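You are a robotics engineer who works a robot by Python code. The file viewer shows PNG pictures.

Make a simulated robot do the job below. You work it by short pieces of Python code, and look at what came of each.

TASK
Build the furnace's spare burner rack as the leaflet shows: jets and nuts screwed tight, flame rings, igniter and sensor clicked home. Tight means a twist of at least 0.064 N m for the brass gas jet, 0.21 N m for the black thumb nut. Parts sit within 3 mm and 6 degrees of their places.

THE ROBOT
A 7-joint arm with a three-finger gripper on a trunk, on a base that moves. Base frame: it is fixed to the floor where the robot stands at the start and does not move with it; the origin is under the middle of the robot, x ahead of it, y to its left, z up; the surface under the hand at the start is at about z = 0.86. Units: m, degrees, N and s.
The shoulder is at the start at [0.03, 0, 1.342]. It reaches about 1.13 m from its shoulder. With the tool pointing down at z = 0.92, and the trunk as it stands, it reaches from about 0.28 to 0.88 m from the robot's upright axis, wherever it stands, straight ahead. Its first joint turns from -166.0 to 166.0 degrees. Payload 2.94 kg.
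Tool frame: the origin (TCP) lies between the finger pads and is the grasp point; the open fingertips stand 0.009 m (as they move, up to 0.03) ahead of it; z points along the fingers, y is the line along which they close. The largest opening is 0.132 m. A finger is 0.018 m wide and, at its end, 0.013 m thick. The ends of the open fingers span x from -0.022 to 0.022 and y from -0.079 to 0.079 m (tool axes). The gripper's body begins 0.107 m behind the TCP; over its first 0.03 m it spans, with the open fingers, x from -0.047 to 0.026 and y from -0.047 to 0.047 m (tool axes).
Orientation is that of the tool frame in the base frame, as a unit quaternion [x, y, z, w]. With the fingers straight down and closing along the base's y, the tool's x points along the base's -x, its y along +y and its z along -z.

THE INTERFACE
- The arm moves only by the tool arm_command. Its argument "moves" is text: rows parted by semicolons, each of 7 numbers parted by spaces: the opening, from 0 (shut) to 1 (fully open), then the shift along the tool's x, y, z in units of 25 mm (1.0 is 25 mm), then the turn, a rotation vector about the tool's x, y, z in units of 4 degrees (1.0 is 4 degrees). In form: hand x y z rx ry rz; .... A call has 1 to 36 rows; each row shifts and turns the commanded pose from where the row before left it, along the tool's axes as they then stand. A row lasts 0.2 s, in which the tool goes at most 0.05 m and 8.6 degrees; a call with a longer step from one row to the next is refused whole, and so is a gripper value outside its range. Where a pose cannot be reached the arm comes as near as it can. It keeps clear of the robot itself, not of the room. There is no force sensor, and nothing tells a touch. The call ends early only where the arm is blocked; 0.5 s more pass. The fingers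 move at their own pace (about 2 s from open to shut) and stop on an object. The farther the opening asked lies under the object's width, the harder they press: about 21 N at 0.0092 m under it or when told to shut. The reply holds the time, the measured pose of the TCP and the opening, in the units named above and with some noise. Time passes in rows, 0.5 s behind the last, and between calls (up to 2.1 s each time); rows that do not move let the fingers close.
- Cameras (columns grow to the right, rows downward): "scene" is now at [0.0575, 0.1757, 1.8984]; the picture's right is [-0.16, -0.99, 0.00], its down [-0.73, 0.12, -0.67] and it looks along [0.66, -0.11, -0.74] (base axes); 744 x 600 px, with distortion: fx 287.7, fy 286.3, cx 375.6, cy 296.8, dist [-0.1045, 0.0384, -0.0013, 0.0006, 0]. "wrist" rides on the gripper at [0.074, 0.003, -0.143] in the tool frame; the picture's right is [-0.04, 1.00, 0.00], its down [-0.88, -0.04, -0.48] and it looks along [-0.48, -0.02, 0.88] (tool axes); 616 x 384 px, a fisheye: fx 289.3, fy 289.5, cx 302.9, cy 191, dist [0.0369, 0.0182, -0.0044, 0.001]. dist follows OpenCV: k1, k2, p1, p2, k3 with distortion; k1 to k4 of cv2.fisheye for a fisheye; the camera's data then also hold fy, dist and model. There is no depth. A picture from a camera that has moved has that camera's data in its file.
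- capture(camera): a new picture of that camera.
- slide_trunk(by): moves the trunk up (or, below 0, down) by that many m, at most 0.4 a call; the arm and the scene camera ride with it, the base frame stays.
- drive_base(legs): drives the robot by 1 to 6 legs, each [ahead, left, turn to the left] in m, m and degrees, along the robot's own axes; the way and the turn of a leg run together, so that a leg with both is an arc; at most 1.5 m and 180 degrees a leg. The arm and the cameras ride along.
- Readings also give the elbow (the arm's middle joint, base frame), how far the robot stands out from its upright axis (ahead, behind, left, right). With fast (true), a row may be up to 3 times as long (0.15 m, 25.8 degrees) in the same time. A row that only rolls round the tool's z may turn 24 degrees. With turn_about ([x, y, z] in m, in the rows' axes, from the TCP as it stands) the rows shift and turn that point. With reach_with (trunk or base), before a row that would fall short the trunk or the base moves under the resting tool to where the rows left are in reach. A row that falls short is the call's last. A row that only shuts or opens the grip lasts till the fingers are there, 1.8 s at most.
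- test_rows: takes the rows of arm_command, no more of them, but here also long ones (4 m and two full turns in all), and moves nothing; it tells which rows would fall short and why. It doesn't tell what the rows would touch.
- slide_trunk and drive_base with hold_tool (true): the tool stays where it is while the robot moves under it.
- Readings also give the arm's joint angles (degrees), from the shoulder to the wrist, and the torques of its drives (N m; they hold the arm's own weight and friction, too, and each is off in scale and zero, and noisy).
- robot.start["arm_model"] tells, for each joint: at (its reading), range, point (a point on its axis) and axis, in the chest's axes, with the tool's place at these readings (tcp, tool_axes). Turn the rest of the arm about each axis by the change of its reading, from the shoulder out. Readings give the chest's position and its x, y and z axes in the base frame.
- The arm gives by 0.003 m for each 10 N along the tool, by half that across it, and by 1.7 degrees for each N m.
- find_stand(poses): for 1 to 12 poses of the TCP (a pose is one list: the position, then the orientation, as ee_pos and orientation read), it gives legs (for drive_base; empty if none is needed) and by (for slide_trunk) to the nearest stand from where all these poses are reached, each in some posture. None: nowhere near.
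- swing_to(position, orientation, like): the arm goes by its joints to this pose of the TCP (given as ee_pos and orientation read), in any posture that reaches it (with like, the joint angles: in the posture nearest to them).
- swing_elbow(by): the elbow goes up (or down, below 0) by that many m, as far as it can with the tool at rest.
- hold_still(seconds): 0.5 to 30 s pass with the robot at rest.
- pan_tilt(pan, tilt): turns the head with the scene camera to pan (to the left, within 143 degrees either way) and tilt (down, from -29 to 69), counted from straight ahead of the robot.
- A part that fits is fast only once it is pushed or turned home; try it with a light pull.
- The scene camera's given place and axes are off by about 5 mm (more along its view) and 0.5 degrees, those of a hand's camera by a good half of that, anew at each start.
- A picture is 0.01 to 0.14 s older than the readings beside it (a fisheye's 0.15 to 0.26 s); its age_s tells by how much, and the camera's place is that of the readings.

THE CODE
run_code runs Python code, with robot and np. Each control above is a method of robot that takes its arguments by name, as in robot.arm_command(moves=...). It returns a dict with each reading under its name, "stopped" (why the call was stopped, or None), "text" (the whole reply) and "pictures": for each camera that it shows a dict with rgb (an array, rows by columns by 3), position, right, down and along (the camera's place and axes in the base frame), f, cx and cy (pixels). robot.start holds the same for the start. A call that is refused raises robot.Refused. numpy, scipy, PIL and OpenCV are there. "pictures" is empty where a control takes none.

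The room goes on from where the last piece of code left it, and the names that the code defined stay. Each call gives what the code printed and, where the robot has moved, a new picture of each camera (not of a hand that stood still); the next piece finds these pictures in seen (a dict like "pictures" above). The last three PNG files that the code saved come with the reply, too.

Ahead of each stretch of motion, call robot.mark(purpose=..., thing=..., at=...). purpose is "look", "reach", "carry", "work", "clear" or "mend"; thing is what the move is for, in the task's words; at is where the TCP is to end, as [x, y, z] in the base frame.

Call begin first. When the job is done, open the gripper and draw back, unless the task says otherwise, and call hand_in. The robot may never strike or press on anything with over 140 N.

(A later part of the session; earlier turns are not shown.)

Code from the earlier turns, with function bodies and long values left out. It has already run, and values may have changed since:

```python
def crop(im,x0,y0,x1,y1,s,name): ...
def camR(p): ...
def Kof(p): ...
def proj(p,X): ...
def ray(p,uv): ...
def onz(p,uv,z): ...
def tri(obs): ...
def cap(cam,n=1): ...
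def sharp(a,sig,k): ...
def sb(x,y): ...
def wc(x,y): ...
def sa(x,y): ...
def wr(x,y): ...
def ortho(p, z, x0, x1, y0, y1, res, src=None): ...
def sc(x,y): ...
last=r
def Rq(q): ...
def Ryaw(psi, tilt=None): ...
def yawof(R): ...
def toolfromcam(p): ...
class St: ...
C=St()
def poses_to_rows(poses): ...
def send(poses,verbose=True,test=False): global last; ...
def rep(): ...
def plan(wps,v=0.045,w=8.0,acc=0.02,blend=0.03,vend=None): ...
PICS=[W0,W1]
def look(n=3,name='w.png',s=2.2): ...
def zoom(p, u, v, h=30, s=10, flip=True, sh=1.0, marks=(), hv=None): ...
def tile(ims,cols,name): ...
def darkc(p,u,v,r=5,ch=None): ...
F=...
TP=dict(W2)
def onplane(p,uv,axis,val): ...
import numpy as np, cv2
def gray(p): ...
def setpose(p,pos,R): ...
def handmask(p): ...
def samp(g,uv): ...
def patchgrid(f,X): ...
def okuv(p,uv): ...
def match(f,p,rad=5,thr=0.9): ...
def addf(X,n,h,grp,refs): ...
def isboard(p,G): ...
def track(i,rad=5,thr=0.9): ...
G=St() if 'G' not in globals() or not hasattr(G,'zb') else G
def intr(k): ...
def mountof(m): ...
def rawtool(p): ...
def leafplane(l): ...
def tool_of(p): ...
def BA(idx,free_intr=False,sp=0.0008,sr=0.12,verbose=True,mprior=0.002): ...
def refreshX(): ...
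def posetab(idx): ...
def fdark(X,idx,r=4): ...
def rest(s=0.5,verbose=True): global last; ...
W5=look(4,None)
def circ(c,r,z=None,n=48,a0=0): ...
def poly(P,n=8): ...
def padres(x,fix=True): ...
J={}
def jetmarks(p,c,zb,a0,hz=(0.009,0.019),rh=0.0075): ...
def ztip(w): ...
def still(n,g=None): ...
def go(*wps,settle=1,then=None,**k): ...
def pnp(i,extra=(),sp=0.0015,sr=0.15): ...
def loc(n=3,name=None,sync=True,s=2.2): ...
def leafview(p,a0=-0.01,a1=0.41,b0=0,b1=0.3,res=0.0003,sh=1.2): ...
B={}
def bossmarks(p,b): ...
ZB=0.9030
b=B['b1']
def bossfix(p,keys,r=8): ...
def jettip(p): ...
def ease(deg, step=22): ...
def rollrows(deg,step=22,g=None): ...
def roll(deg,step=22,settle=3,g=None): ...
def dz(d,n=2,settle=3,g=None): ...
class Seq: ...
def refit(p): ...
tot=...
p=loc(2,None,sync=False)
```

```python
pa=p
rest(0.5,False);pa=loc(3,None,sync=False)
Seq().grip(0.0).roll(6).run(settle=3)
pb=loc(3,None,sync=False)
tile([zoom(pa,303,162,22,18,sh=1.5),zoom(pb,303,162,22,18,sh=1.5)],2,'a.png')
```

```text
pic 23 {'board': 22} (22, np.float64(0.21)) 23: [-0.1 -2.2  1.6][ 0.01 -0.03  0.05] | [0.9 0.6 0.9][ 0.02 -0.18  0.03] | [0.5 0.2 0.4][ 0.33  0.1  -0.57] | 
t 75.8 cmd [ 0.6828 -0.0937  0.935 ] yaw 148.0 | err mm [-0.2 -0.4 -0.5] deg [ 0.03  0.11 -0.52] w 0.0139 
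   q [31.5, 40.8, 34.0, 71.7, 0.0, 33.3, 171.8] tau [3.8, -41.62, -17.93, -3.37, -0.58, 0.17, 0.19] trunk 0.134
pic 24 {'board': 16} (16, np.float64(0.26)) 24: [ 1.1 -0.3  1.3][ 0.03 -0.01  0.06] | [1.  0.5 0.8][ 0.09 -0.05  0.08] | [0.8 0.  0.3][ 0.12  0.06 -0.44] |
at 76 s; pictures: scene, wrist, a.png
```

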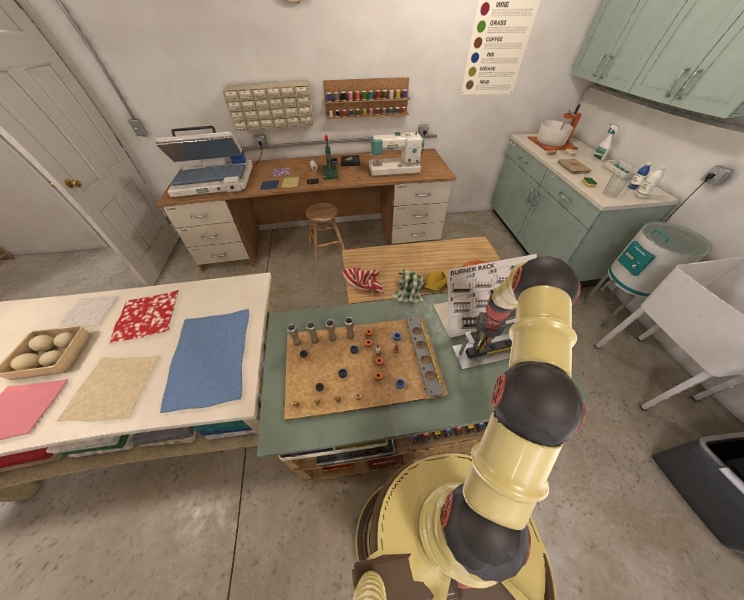

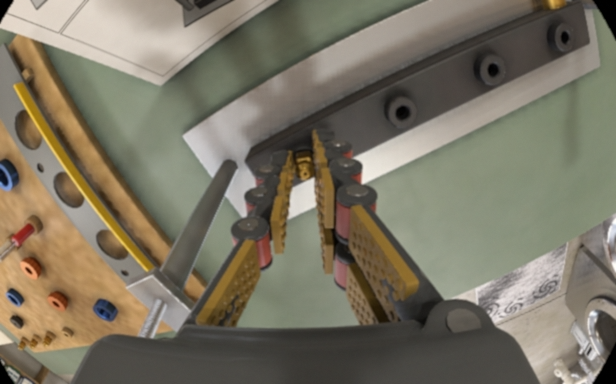

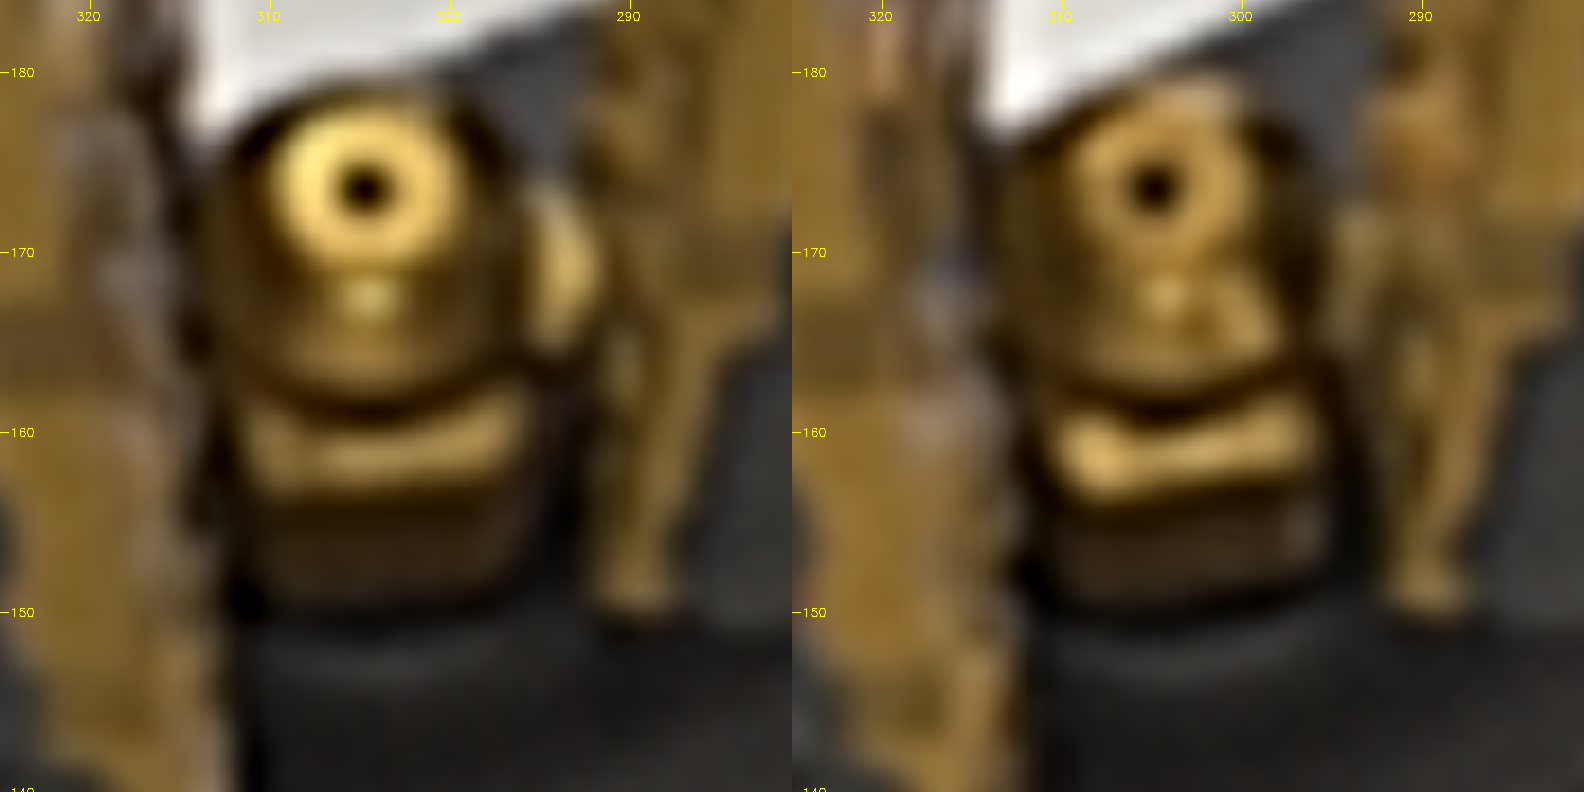

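```python
Seq().dz(-0.0055,2).run(settle=3)
pc=loc(3,None,sync=False);print(jettip(pb),darkc(pb,304.7,173.4,3),darkc(pc,304.7,173.4,3))
tile([zoom(pb,303,162,22,18,sh=1.5),zoom(pc,303,162,22,18,sh=1.5)],2,'a.png')
```

```text
t 76.9 cmd [ 0.6828 -0.0937  0.9295] yaw 148.0 | err mm [-0.2 -0.4  4.9] deg [-0.05  0.25 -0.63] w 0.0139 
   q [31.3, 41.3, 33.8, 71.3, -0.3, 33.5, 172.3] tau [1.78, -31.77, -14.53, -2.99, -0.19, -0.67, 0.24] trunk 0.134
pic 25 {'board': 18} (18, np.float64(0.27)) 25: [1.  0.2 1.1][ 0.05 -0.02  0.06] | [1.  1.  0.5][ 0.07 -0.14  0.07] | [0.8 0.6 5.4][ 0.02  0.11 -0.56] | 
(array([304.91, 173.51]), array([ 0.1 ,  1.15, 12.09])) [304.90958974 173.51325937] [304.94686139 173.51606245]
at 77 s; pictures: scene, wrist, a.png
```

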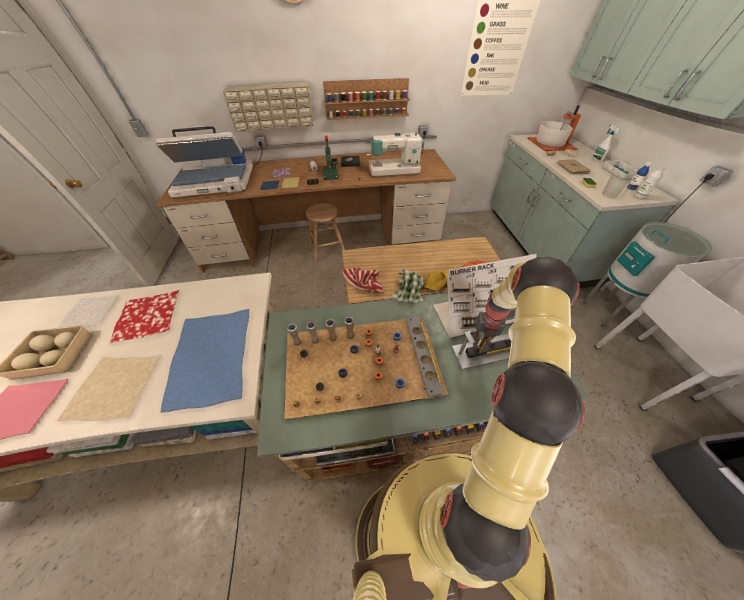

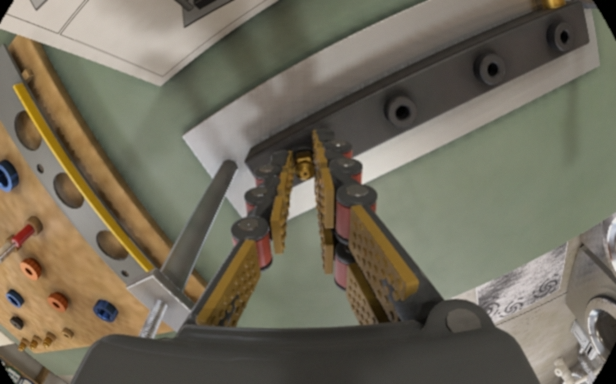

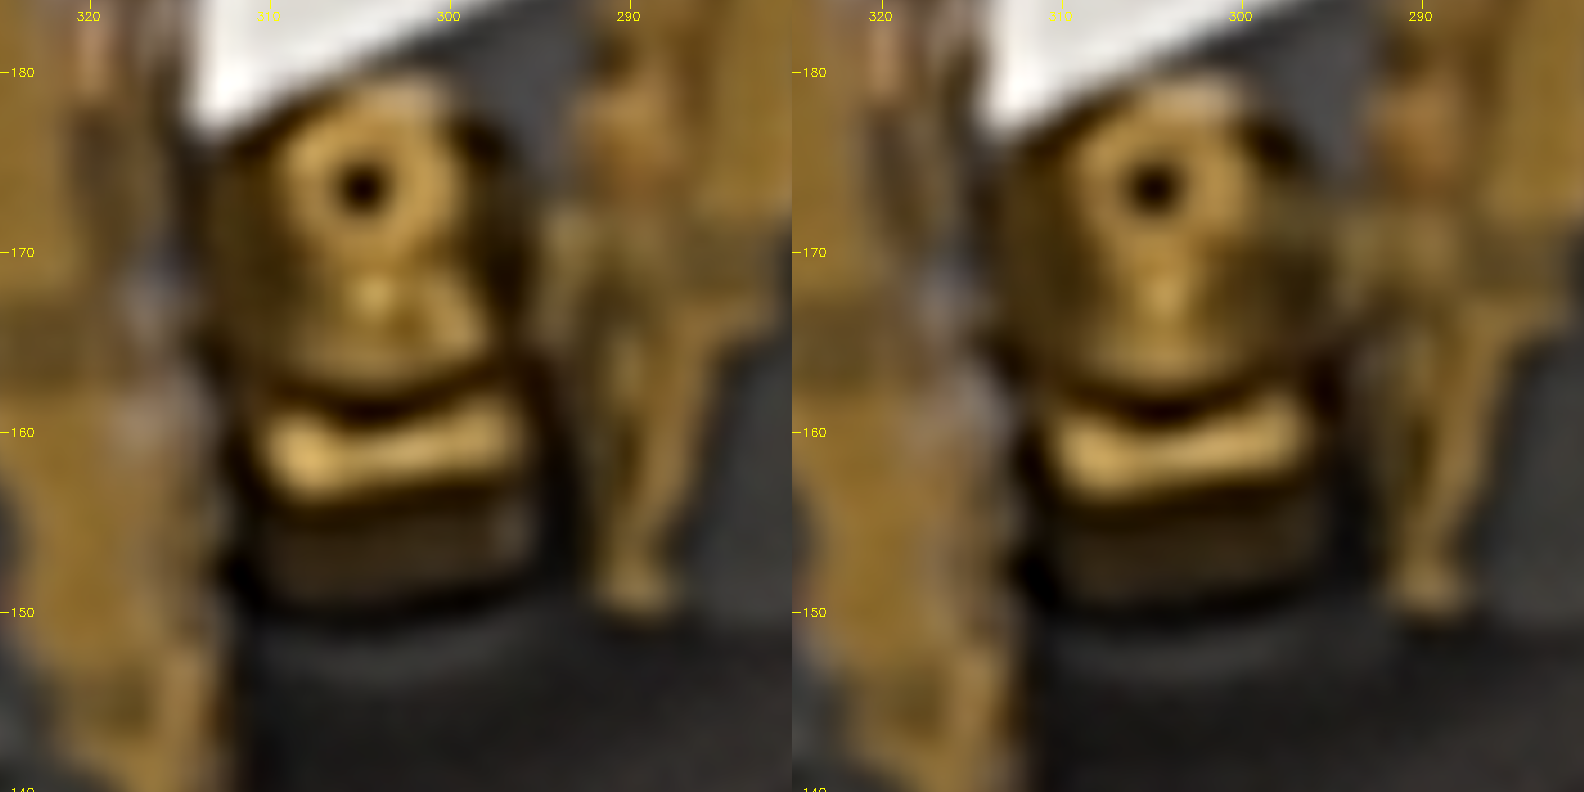

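```python
def yawnow():
    # unwrapped yaw from the joints
    q=last['joint angles'];y0=-9.3-q[0]-q[6];y=yawof(C.R);return y+360*np.round((y0-y)/360)
def route(pts,yaw1,w=None,y0=None,p0=None,spin=(0,1)):
    # waypoints with the turn spread over the way, in proportion to its length
    p0=C.p if p0 is None else p0;y0=yawnow() if y0 is None else y0
    P=np.array([p0]+[list(x) for x in pts],float);L=np.r_[0,np.cumsum(np.linalg.norm(np.diff(P,axis=0),axis=1))];f=np.clip((L/L[-1]-spin[0])/(spin[1]-spin[0]),0,1)
    return [(P[k],float(y0+(yaw1-y0)*f[k]),w) for k in range(1,len(P))]
ZJ=G.zb+0.0273
for k in ('jet3','jet2','jet1'): J[k]=onz(W5,F[k][5],ZJ)[0];print(k,J[k].round(4))
robot.mark(purpose='clear',thing='brass gas jet',at=[b[0],b[1],1.08])
Seq().dz(0.0055).grip(0.028).run()
c=J['jet3']
robot.mark(purpose='reach',thing='brass gas jet',at=[c[0],c[1],0.912])
C.p=C.p+np.array([0.0008,0,0.0003])
Seq().path(route([(b[0],b[1],1.09),(0.675,0.1,1.09),(c[0],c[1]-0.02,1.0),(c[0],c[1],0.955)],-9.5),w=8.3,blend=0.04).run(settle=3)
p=loc(3,None)
def findjet(p,c):
    u=proj(p,c)[0];o=darkc(p,*u,3);X=onz(p,o,ZJ)[0];print('jet',X.round(4),'shift mm',((X-c)*1e3).round(1));
    tile([zoom(p,u[0],u[1],30,9,marks=jetmarks(p,X,G.zb,-9.5,rh=0.008))],1,'a.png');return X
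c=findjet(p,c)
```

```text
jet3 [0.6706 0.4878 0.8971]
jet2 [0.6833 0.562  0.8971]
jet1 [0.6951 0.636  0.8971]
t 78.0 cmd [ 0.6828 -0.0937  0.935 ] yaw 148.0 | err mm [-1.4 -0.5 -0.2] deg [ 0.06  0.22 -0.05] w 0.0276 
   q [31.4, 40.8, 34.1, 71.8, -0.3, 33.2, 171.8] tau [0.05, -42.02, -18.9, -3.5, 0.04, 0.27, 0.1] trunk 0.134
t 84.7 cmd [0.6706 0.4878 0.955 ] yaw -9.5 | err mm [ 0.5 -2.1  0.2] deg [ 0.01  0.11 -0.14] w 0.0276 
   q [-28.0, 23.1, 43.8, 92.0, 0.6, 21.0, 28.0] tau [1.15, -33.44, -16.69, -2.07, 0.18, 0.2, 0.19] trunk 0.134
pic 26 {'board': 40} (40, np.float64(0.16)) 26: [1.5 1.3 1.1][-0.12  0.02  0.09] | [1.8 2.4 0.3][ 0.01  0.1  -0.12] | [2.3 0.3 0.5][ 0.02  0.22 -0.26] | 
  tool at [0.6729 0.4881 0.9555] yaw -9.76 tilt [-0.22  0.02]
jet [0.6705 0.4877 0.8971] shift mm [-0.1 -0.1  0. ]
at 85 s; pictures: scene, wrist, a.png
```

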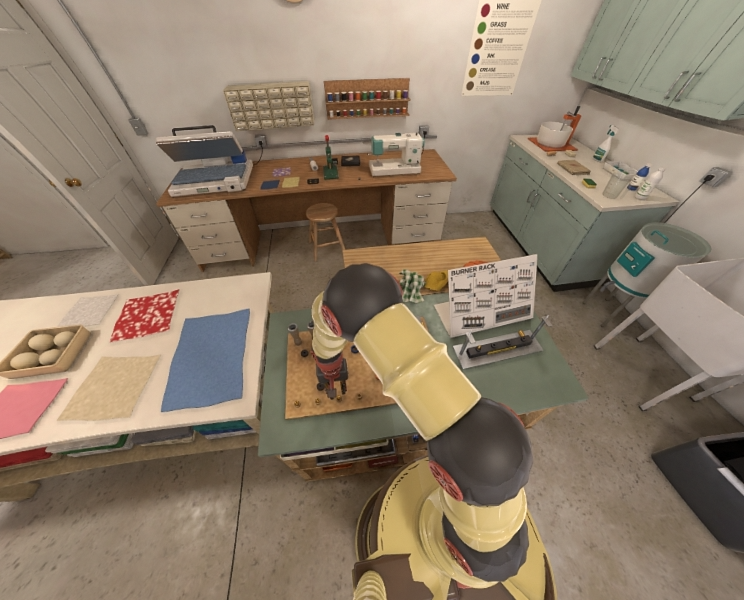

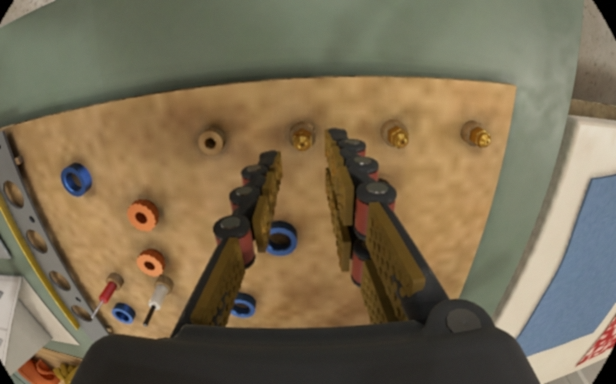

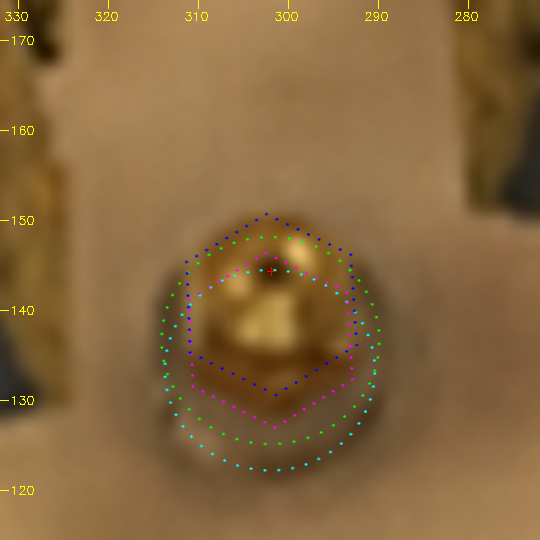

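```python
def pickjet(c):
    r=Seq().path([([c[0],c[1],0.93],-9.5),([c[0],c[1],G.zb+0.0417],-9.5)],v=0.025,acc=0.009).grip(0.0).run()
    assert 0.0128<r['width']<0.015,'width'
def j7yaw(b,j7):
    j1=-9.3-np.degrees(np.arctan2(b[1]-0.3195,b[0]-0.1955));return -9.3-j1-j7
def carryjet(b):
    robot.mark(purpose='carry',thing='brass gas jet',at=[b[0],b[1],0.938])
    y1=j7yaw(b,-168)
    wp=route([(C.p[0],C.p[1],0.975),(0.675,0.12,1.095),(b[0],max(b[1],-0.12),1.095)]+([(b[0],b[1],1.04)] if b[1]<-0.15 else [])+[(b[0],b[1],0.973)],y1,spin=(0.06,1))
    Seq().path(wp,w=8.3,acc=0.014,blend=0.04).run(settle=3)
    return y1
def holecheck(b):
    p=loc(3,None,sync=False);u=proj(p,b)[0];o=darkc(p,*u,8);tp,tR=tool_of(p);h=onz(p,o,ZB)[0]
    jt_=darkc(p,303.2,172,3)
    print('hole',h.round(4),'minus model mm',((h-b)*1e3).round(2),'in tool',(tR.T@(h-tp)*1e3).round(2),'tool',tp.round(4),'jet tip px',jt_.round(2))
    tile([zoom(p,303,152,40,9,marks=bossmarks(p,h))],1,'a.png');return p,h
pickjet(c)
b=B['b2'];y1=carryjet(b)
p,h=holecheck(b)
```

```text
t 86.9 cmd [0.6705 0.4877 0.9115] yaw -9.5 | err mm [-0.9 -0.5  0.5] deg [-0.11  0.01  0.1 ] w 0.0139 
   q [-28.2, 27.8, 45.4, 89.2, 0.0, 17.2, 28.4] tau [0.66, -34.23, -15.22, -1.06, 0.18, 0.45, 0.14] trunk 0.134
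t 92.7 cmd [ 0.6754 -0.1631  0.973 ] yaw 122.8 | err mm [-0.1  1.  -1.6] deg [0.16 0.05 0.19] w 0.0139 
   q [36.3, 42.4, 30.5, 67.0, 0.3, 39.8, -168.7] tau [1.26, -43.74, -19.89, -4.86, 0.09, 0.41, 0.06] trunk 0.134
pic 27 {'board': 6, 'leaf': 22} (28, np.float64(0.19)) 27: [ 0.3 -2.4  1. ][-0.01  0.07  0.1 ] | [ 0.3 -1.5  0. ][ 0.06 -0.14  0.04] | [ 0.2 -0.4 -1.6][ 0.22 -0.09  0.22] | 
hole [ 0.6765 -0.1639  0.903 ] minus model mm [ 1.07 -0.82 -0.24] in tool [ 0.95 -0.26 68.4 ] tool [ 0.6756 -0.1636  0.9714] jet tip px [302.83 173.51]
at 93 s; pictures: scene, wrist, a.png
```

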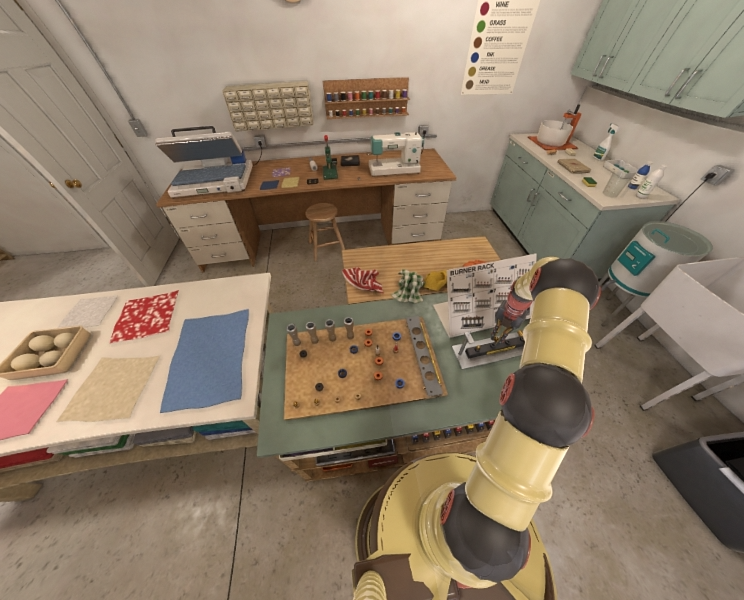

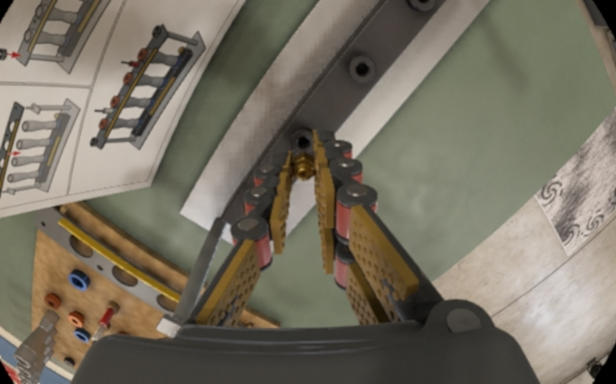

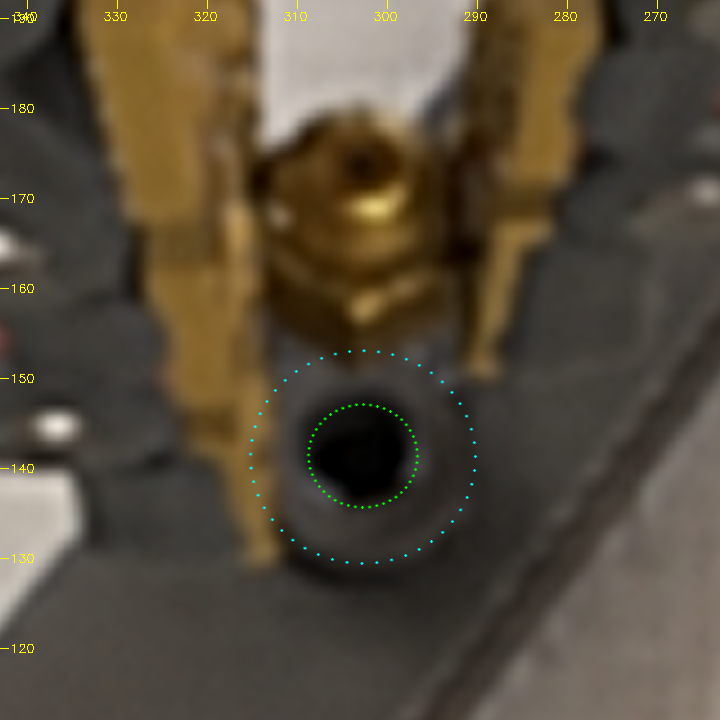

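```python
def insertjet(p,h,y1):
    tp,tR=tool_of(p);C.p,C.R=tp,tR
    jo=onplane(TP,darkc(p,303.2,172.5,3),2,0.0140)[0];jo[2]=0
    R=Ryaw(y1);ax=h-0.0007*R[:,0];tg=ax-R@jo;print('jet offset',jo*1e3,'axis',ax)
    robot.mark(purpose='work',thing='brass gas jet',at=[ax[0],ax[1],0.935])
    Seq().path([([tg[0],tg[1],0.958],y1),([tg[0],tg[1],0.946],y1)],v=0.012,acc=0.008).dz(-0.0095,3).run(settle=3)
    q_=loc(2,None,sync=False);print('tool',tool_of(q_)[0].round(4),'tip px',darkc(q_,303.2,172.5,3));return ax,q_
ax,q_=insertjet(p,h,y1)
tile([zoom(q_,303,160,30,12),zoom(PICS[14],303,160,30,12)],2,'a.png')
```

```text
jet offset [-0.72863801 -0.11078964  0.        ] axis [ 0.67608673 -0.16334979  0.903     ]
t 94.8 cmd [ 0.6764 -0.164   0.9365] yaw 122.8 | err mm [ 0.  -0.5  2.3] deg [-0.05  0.16 -0.22] w 0.0139 
   q [36.3, 45.9, 30.7, 64.9, -0.2, 38.2, -167.9] tau [1.83, -44.4, -20.49, -5.07, -0.2, -0.01, 0.21] trunk 0.134
pic 28 {'board': 5, 'leaf': 17} (22, np.float64(0.23)) 28: [-0.5 -1.2  0.5][ 0.02 -0.02  0.19] | [ 0.   0.5 -0.8][ 0.02 -0.1  -0.03] | [0.  0.  1.5][-0.02  0.05 -0.25] | 
tool [ 0.6764 -0.164   0.938 ] tip px [303.310064   173.72309489]
at 95 s; pictures: scene, wrist, a.png
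```

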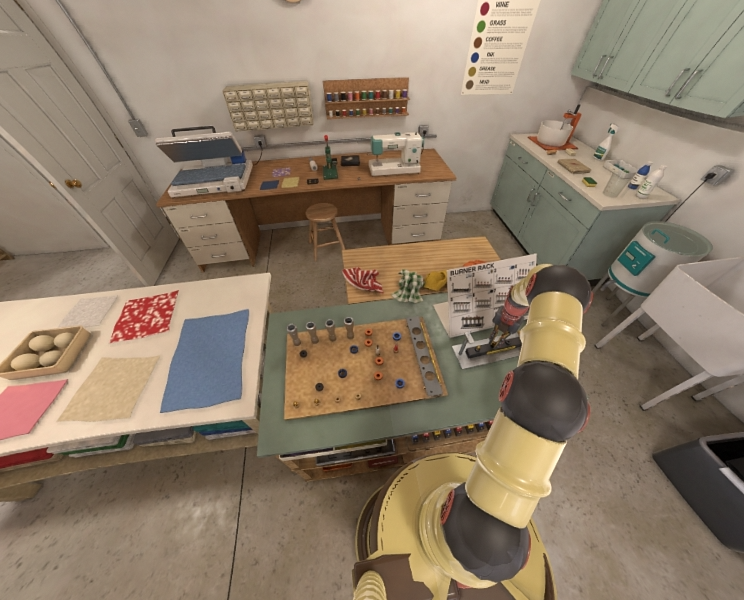

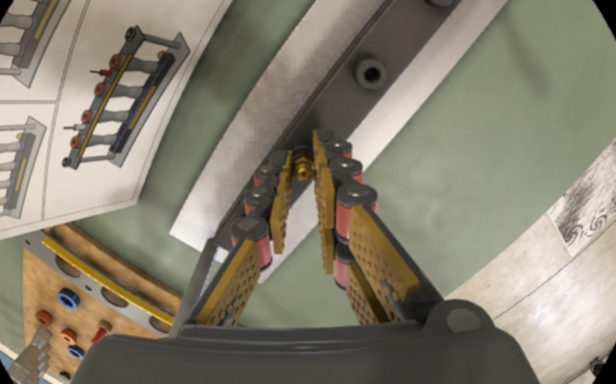

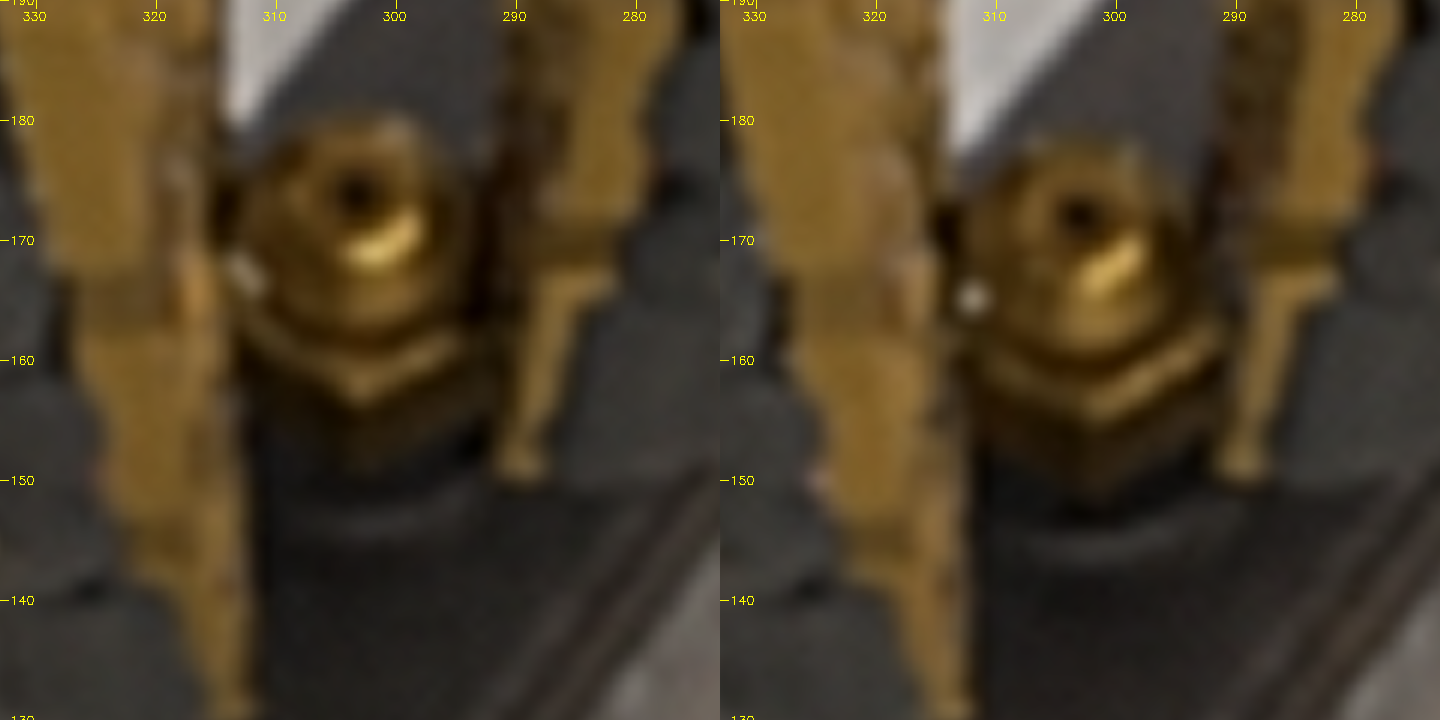

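```python
def snap():
    p=cap('wrist',2);return p
def screwjet(ax):
    ims=[]
    Seq().dz(-0.0006).roll(335).run();ims.append(zoom(snap(),303,162,22,9))
    for back,fwd in ((300,300),(240,240),(240,230)):
        s=Seq().grip(0.024);s.p=np.array([ax[0],ax[1],s.p[2]-(0.0003 if back==300 else 0.0007)]);s.add().roll(-back).grip(0.0).roll(fwd)
        s.run(settle=3 if fwd==230 else 0);ims.append(zoom(snap(),303,162,22,9))
    tile(ims,4,'a.png')
screwjet(ax)
```

```text
t 98.8 cmd [ 0.6764 -0.164   0.9359] yaw 147.8 | err mm [-0.8 -0.5  2. ] deg [-0.03 -0.11 -0.36] w 0.0139 
   q [36.4, 45.8, 30.9, 65.0, 0.2, 37.9, 166.9] tau [1.45, -44.31, -18.37, -3.86, -0.25, 0.67, 0.14] trunk 0.134
t 107.5 cmd [ 0.6761 -0.1633  0.9356] yaw 147.8 | err mm [-1.4 -0.2  0.5] deg [-0.17 -0.19 -0.36] w 0.0139 
   q [36.3, 45.5, 31.3, 65.3, 0.0, 37.3, 167.0] tau [1.29, -47.74, -20.37, -4.06, -0.14, 1.16, 0.12] trunk 0.134
t 115.0 cmd [ 0.6761 -0.1633  0.9349] yaw 147.8 | err mm [-1.3 -0.4  0.7] deg [-0.11  0.03 -0.47] w 0.0139 
   q [36.3, 45.8, 31.1, 65.0, 0.0, 37.7, 167.2] tau [1.56, -45.83, -19.57, -4.8, -0.08, 1.05, 0.11] trunk 0.134
t 122.9 cmd [ 0.6761 -0.1633  0.9342] yaw 157.8 | err mm [-0.5 -0.4  0.5] deg [-0.02 -0.11 -0.1 ] w 0.0139 
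   q [36.4, 46.0, 31.0, 65.0, 0.2, 37.7, 156.6] tau [2.14, -44.5, -18.22, -4.07, -0.09, 0.9, 0.22] trunk 0.134
at 123 s; pictures: scene, wrist, a.png
```

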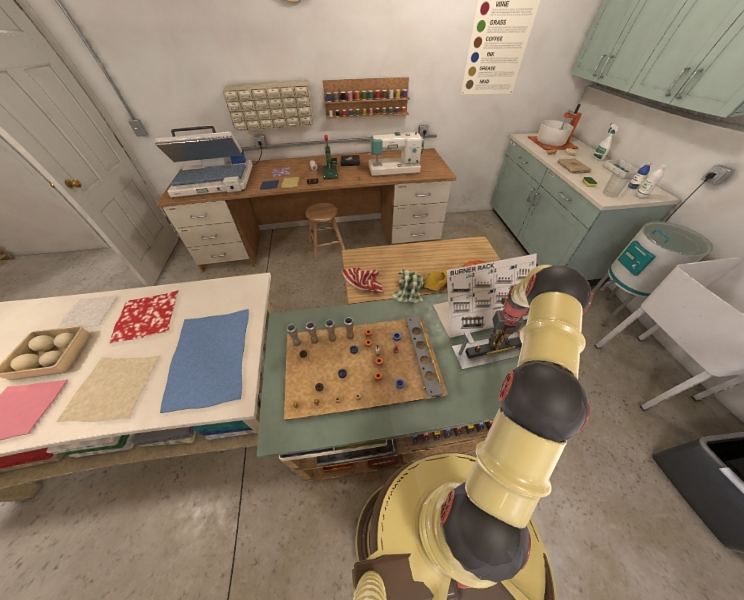

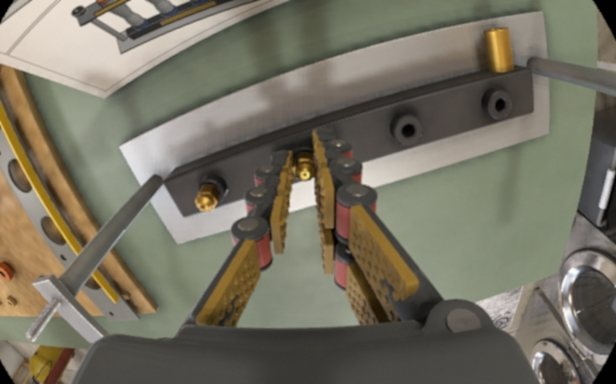

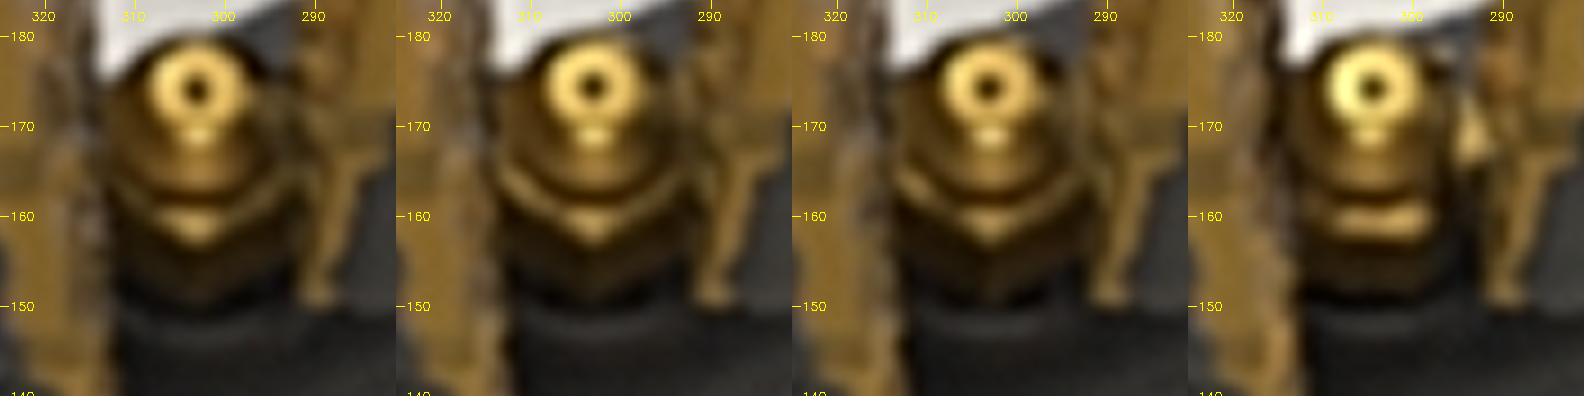

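```python
def nextjet(b,c):
    robot.mark(purpose='clear',thing='brass gas jet',at=[b[0],b[1],1.08])
    s=Seq().grip(0.028);y0=yawnow()
    robot.mark(purpose='reach',thing='brass gas jet',at=[c[0],c[1],0.912])
    s.path(route([(b[0],b[1],1.04),(b[0],max(b[1],-0.12),1.095),(0.68,0.12,1.095),(c[0],c[1]-0.02,1.0),(c[0],c[1],0.955)],-9.5,y0=y0),w=8.3,blend=0.04).run(settle=3)
    p=loc(3,None);return findjet(p,c)
c=nextjet(b,J['jet2'])
```

```text
t 130.4 cmd [0.6833 0.562  0.955 ] yaw -9.5 | err mm [ 1.  -2.8 -1.2] deg [-0.45  0.15 -0.26] w 0.0272 
   q [-35.1, 27.4, 41.4, 86.3, -0.6, 24.9, 36.2] tau [0.13, -34.22, -18.08, -2.37, 0.11, 0.19, 0.13] trunk 0.134
pic 29 {'board': 39} (39, np.float64(0.2)) 29: [ 0.  -0.2  1.2][-0.03 -0.04 -0.01] | [ 0.2  1.2 -0.4][0.01 0.06 0.05] | [ 1.2 -1.5 -1.6][-0.44  0.21 -0.21] | 
  tool at [0.6845 0.5604 0.9534] yaw -9.71 tilt [-0.21 -0.44]
jet [0.6826 0.5614 0.8971] shift mm [-0.6 -0.5  0. ]
at 130 s; pictures: scene, wrist, a.png
```

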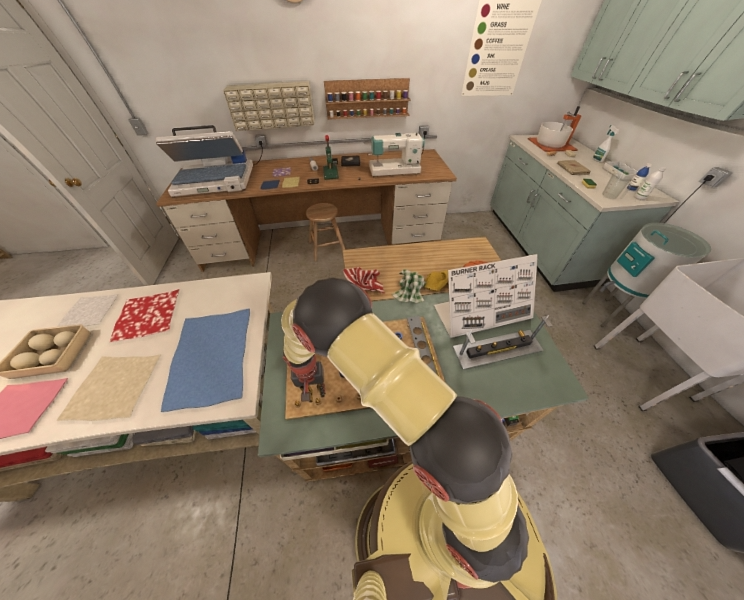

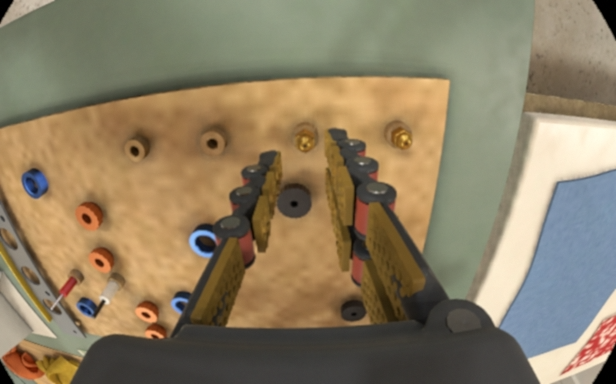

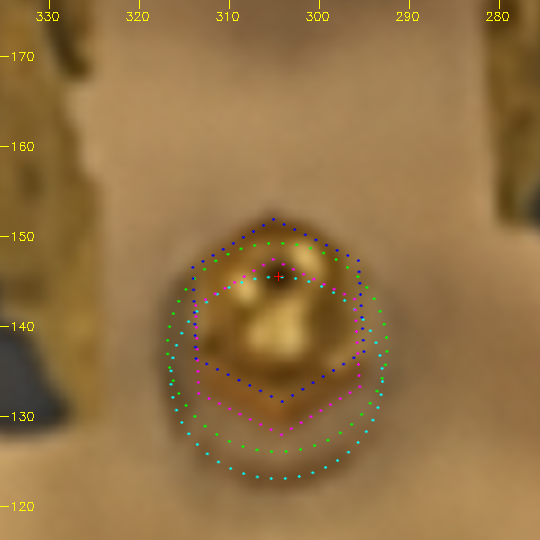

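```python
pickjet(c+np.array([0.0005,0,0]))
b=B['b3'];y1=carryjet(b)
p,h=holecheck(b)
```

```text
t 132.9 cmd [0.6831 0.5614 0.9115] yaw -9.5 | err mm [-0.3  1.1  0.7] deg [0.12 0.1  0.21] w 0.0141 
   q [-35.3, 31.8, 42.7, 83.7, 0.5, 21.4, 35.0] tau [-0.25, -37.08, -17.22, -1.95, 0.12, 0.23, 0.15] trunk 0.134
t 139.3 cmd [ 0.6684 -0.2327  0.973 ] yaw 118.6 | err mm [ 0.5  0.3 -2. ] deg [0.37 0.18 0.09] w 0.0141 
   q [40.5, 49.7, 26.3, 58.1, 0.4, 46.1, -168.6] tau [0.79, -46.93, -20.97, -6.12, 0.14, 0.29, 0.24] trunk 0.134
pic 30 {'board': 4, 'leaf': 34} (38, np.float64(0.21)) 30: [ 0.6 -2.4  1.2][0.02 0.06 0.06] | [ 1.1 -0.6 -0.4][ 0.14 -0.12 -0.01] | [ 1.6 -0.3 -2.4][0.51 0.06 0.07] | 
hole [ 0.6687 -0.2335  0.903 ] minus model mm [ 0.3  -0.76 -0.02] in tool [ 0.33  1.63 67.63] tool [ 0.67   -0.233   0.9706] jet tip px [303.19 171.24]
at 139 s; pictures: scene, wrist, a.png
```

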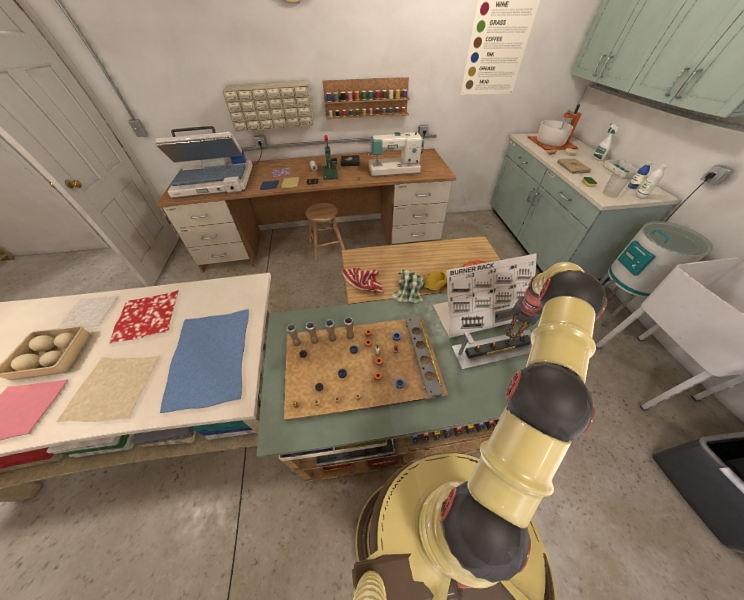

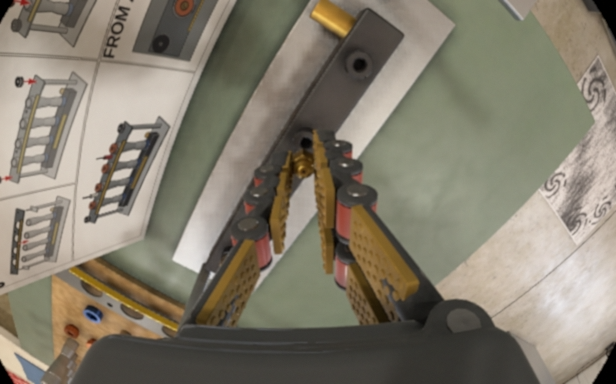

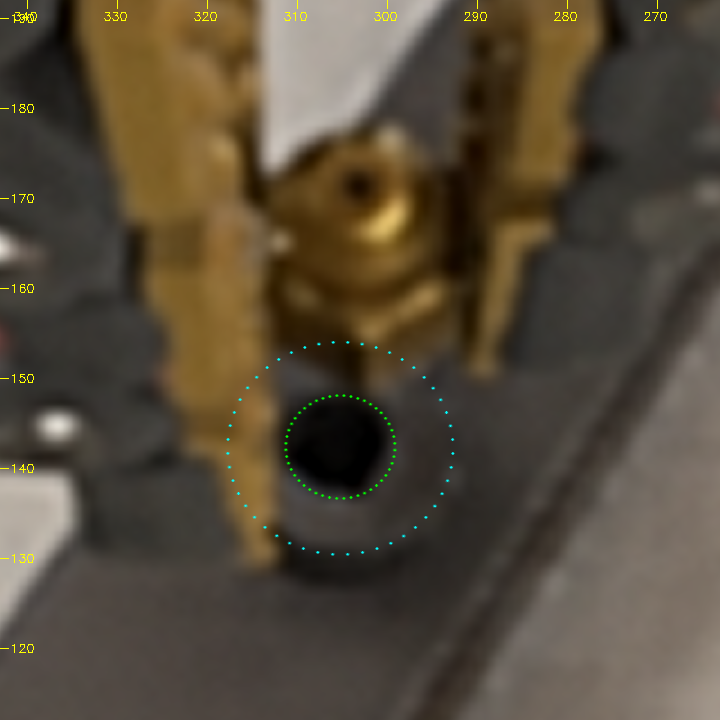

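```python
ax,q_=insertjet(p,h,y1)
tile([zoom(q_,303,160,30,12),zoom(PICS[14],303,160,30,12)],2,'a.png')
```

```text
jet offset [0.73504868 0.16952067 0.        ] axis [ 0.6683623  -0.23286379  0.903     ]
t 141.4 cmd [ 0.6682 -0.2321  0.9365] yaw 118.6 | err mm [-0.4 -1.6  2.3] deg [-0.27 -0.24 -0.01] w 0.0141 
   q [40.5, 52.3, 26.9, 56.9, 0.0, 43.3, -168.2] tau [-1.22, -41.11, -17.49, -3.71, 0.52, 0.05, 0.07] trunk 0.134
pic 31 {'board': 3, 'leaf': 27} (30, np.float64(0.21)) 31: [ 0.7 -1.1  1. ][-0.02 -0.02  0.08] | [-0.1  1.3 -0.2][0.04 0.01 0.06] | [-0.4 -0.2  2.1][-0.24 -0.22  0.05] | 
tool [ 0.6677 -0.2324  0.9386] tip px [302.7941585  170.89614058]
at 141 s; pictures: scene, wrist, a.png
```

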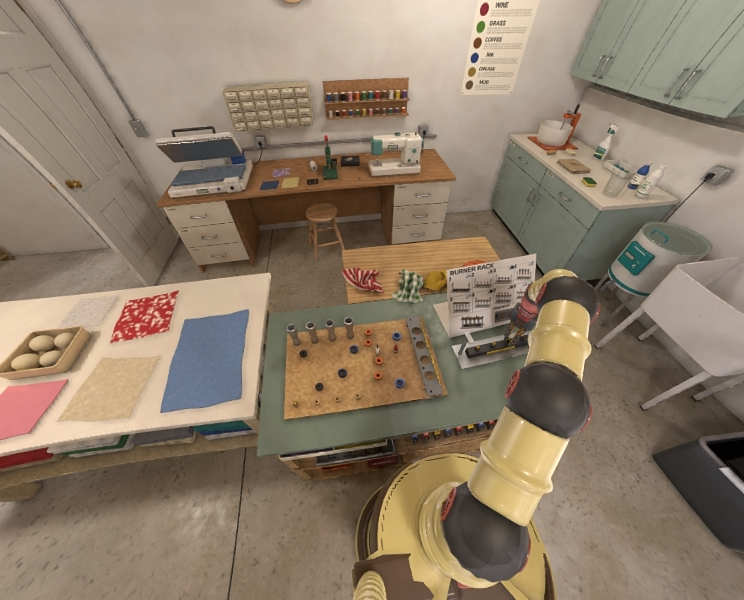

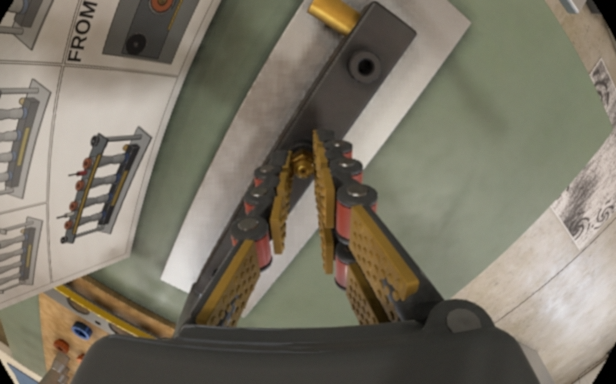

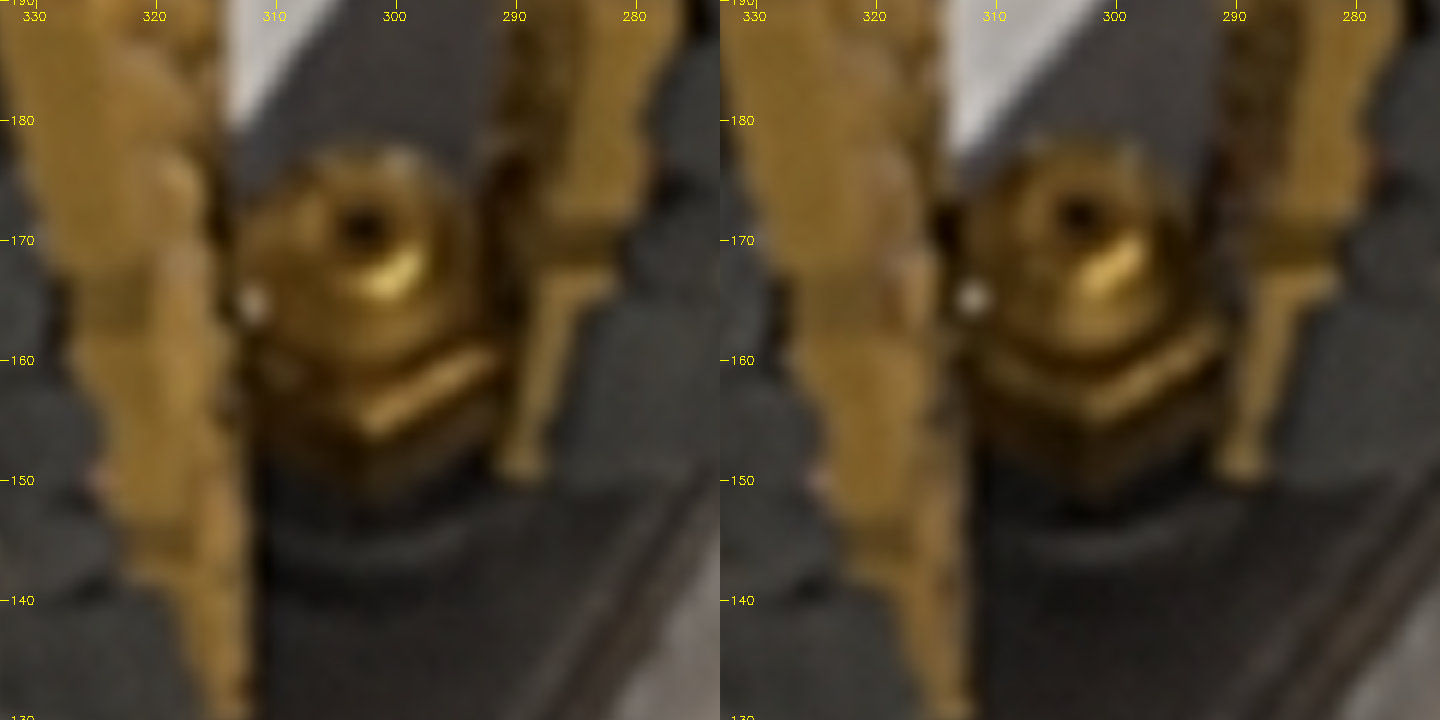

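```python
def screwjet(ax,pre=0.0):
    ims=[]
    s=Seq()
    if pre: s.dz(-pre)
    s.roll(335).run();ims.append(zoom(snap(),303,162,22,9))
    for back,fwd,z in ((300,300,0.9358),(240,240,0.9351),(240,230,0.9345)):
        s=Seq().grip(0.024);s.p=np.array([ax[0],ax[1],z]);s.add().roll(-back).grip(0.0).roll(fwd)
        s.run(settle=3 if fwd==230 else 0);ims.append(zoom(snap(),303,162,22,9))
    tile(ims,4,'a.png')
screwjet(ax)
```

```text
t 145.2 cmd [ 0.6682 -0.2321  0.9365] yaw 143.6 | err mm [-1.2 -1.5  1.1] deg [-0.72 -0.    0.06] w 0.0141 
   q [40.3, 52.3, 26.7, 57.4, -0.7, 42.7, 167.3] tau [-2.82, -42.73, -18.13, -4.58, 1.2, 0.48, 0.13] trunk 0.134
t 154.0 cmd [ 0.6684 -0.2329  0.9358] yaw 143.6 | err mm [-2.1  1.1 -1.2] deg [-0.11  0.4   0.17] w 0.0141 
   q [40.4, 52.9, 26.2, 57.5, -0.4, 43.3, 167.0] tau [-3.43, -49.54, -22.55, -6.4, 0.9, -0.41, 0.01] trunk 0.134
t 162.0 cmd [ 0.6684 -0.2329  0.9351] yaw 143.6 | err mm [-1.8  0.9 -0.5] deg [-0.22  0.07  0.06] w 0.0141 
   q [40.5, 52.8, 26.2, 57.8, -0.2, 42.8, 166.9] tau [-2.88, -46.66, -20.61, -5.7, 0.67, 0.25, 0.19] trunk 0.134
t 170.3 cmd [ 0.6684 -0.2329  0.9345] yaw 153.6 | err mm [-1.1  1.1  0. ] deg [-0.22  0.05  0.07] w 0.0141 
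   q [40.4, 53.1, 25.9, 57.7, -0.2, 43.0, 156.9] tau [1.05, -47.88, -20.4, -5.28, 0.11, -0.01, 0.22] trunk 0.134
at 170 s; pictures: scene, wrist, a.png
```

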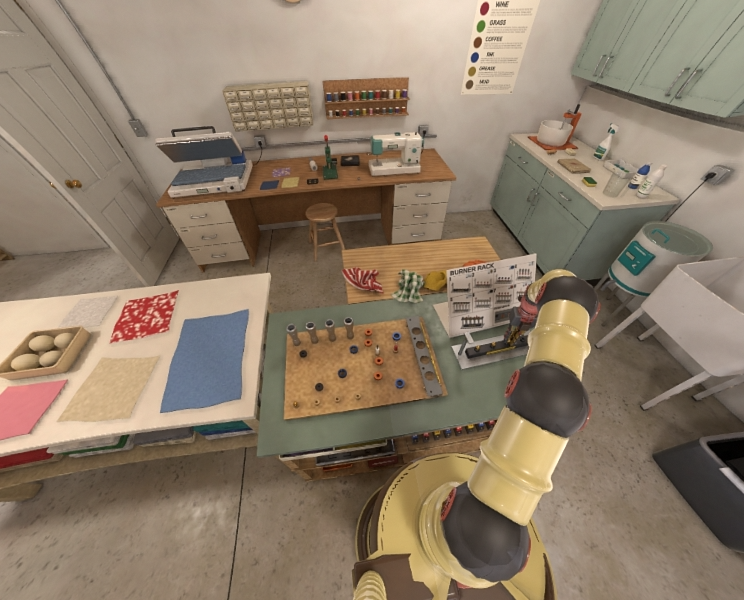

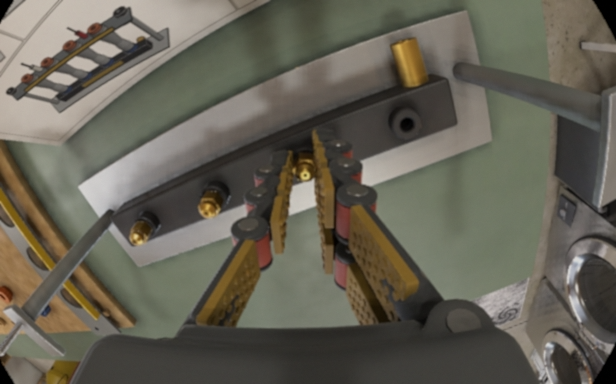

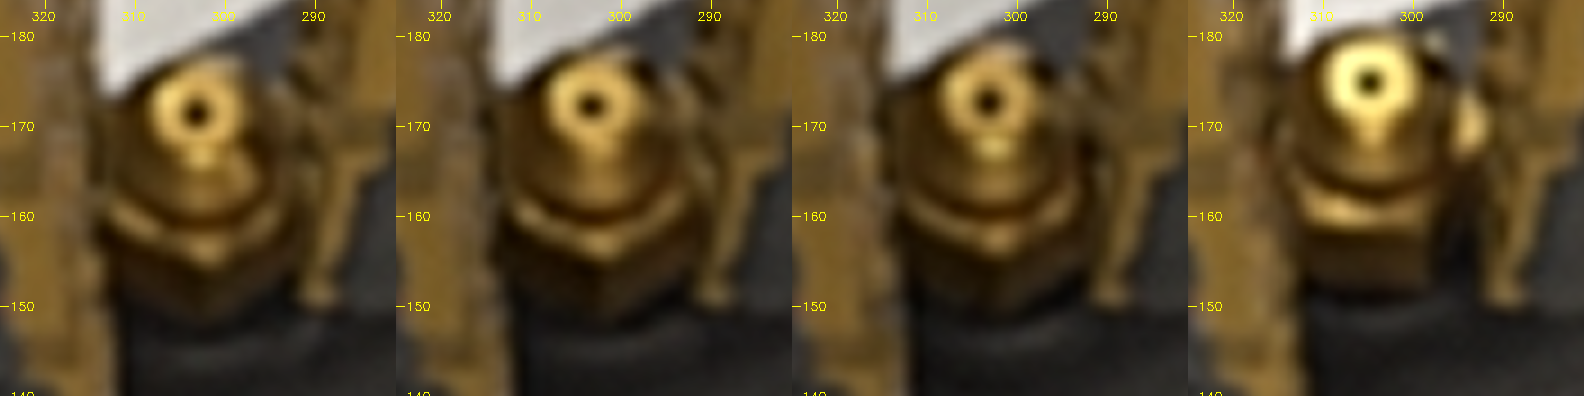

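```python
c=nextjet(b,J['jet1'])
```

```text
t 177.9 cmd [0.6951 0.636  0.955 ] yaw -9.5 | err mm [ 1.3 -0.7 -5. ] deg [-0.57  0.05 -0.02] w 0.0279 
   q [-41.4, 33.2, 37.7, 80.0, -0.7, 29.0, 42.4] tau [0.46, -39.19, -18.3, -2.81, 0.22, 0.12, 0.13] trunk 0.134
pic 32 {'board': 43} (43, np.float64(0.24)) 32: [-0.4 -0.2  0.5][-0.11 -0.    0.07] | [ 0.2  1.9 -0.5][ 0.01  0.02 -0.05] | [ 1.4  1.1 -5.5][-0.56  0.07 -0.07] | 
  tool at [0.6966 0.6372 0.9495] yaw -9.57 tilt [-0.07 -0.56]
jet [0.695  0.635  0.8971] shift mm [-0.1 -1.   0. ]
at 178 s; pictures: scene, wrist, a.png
```

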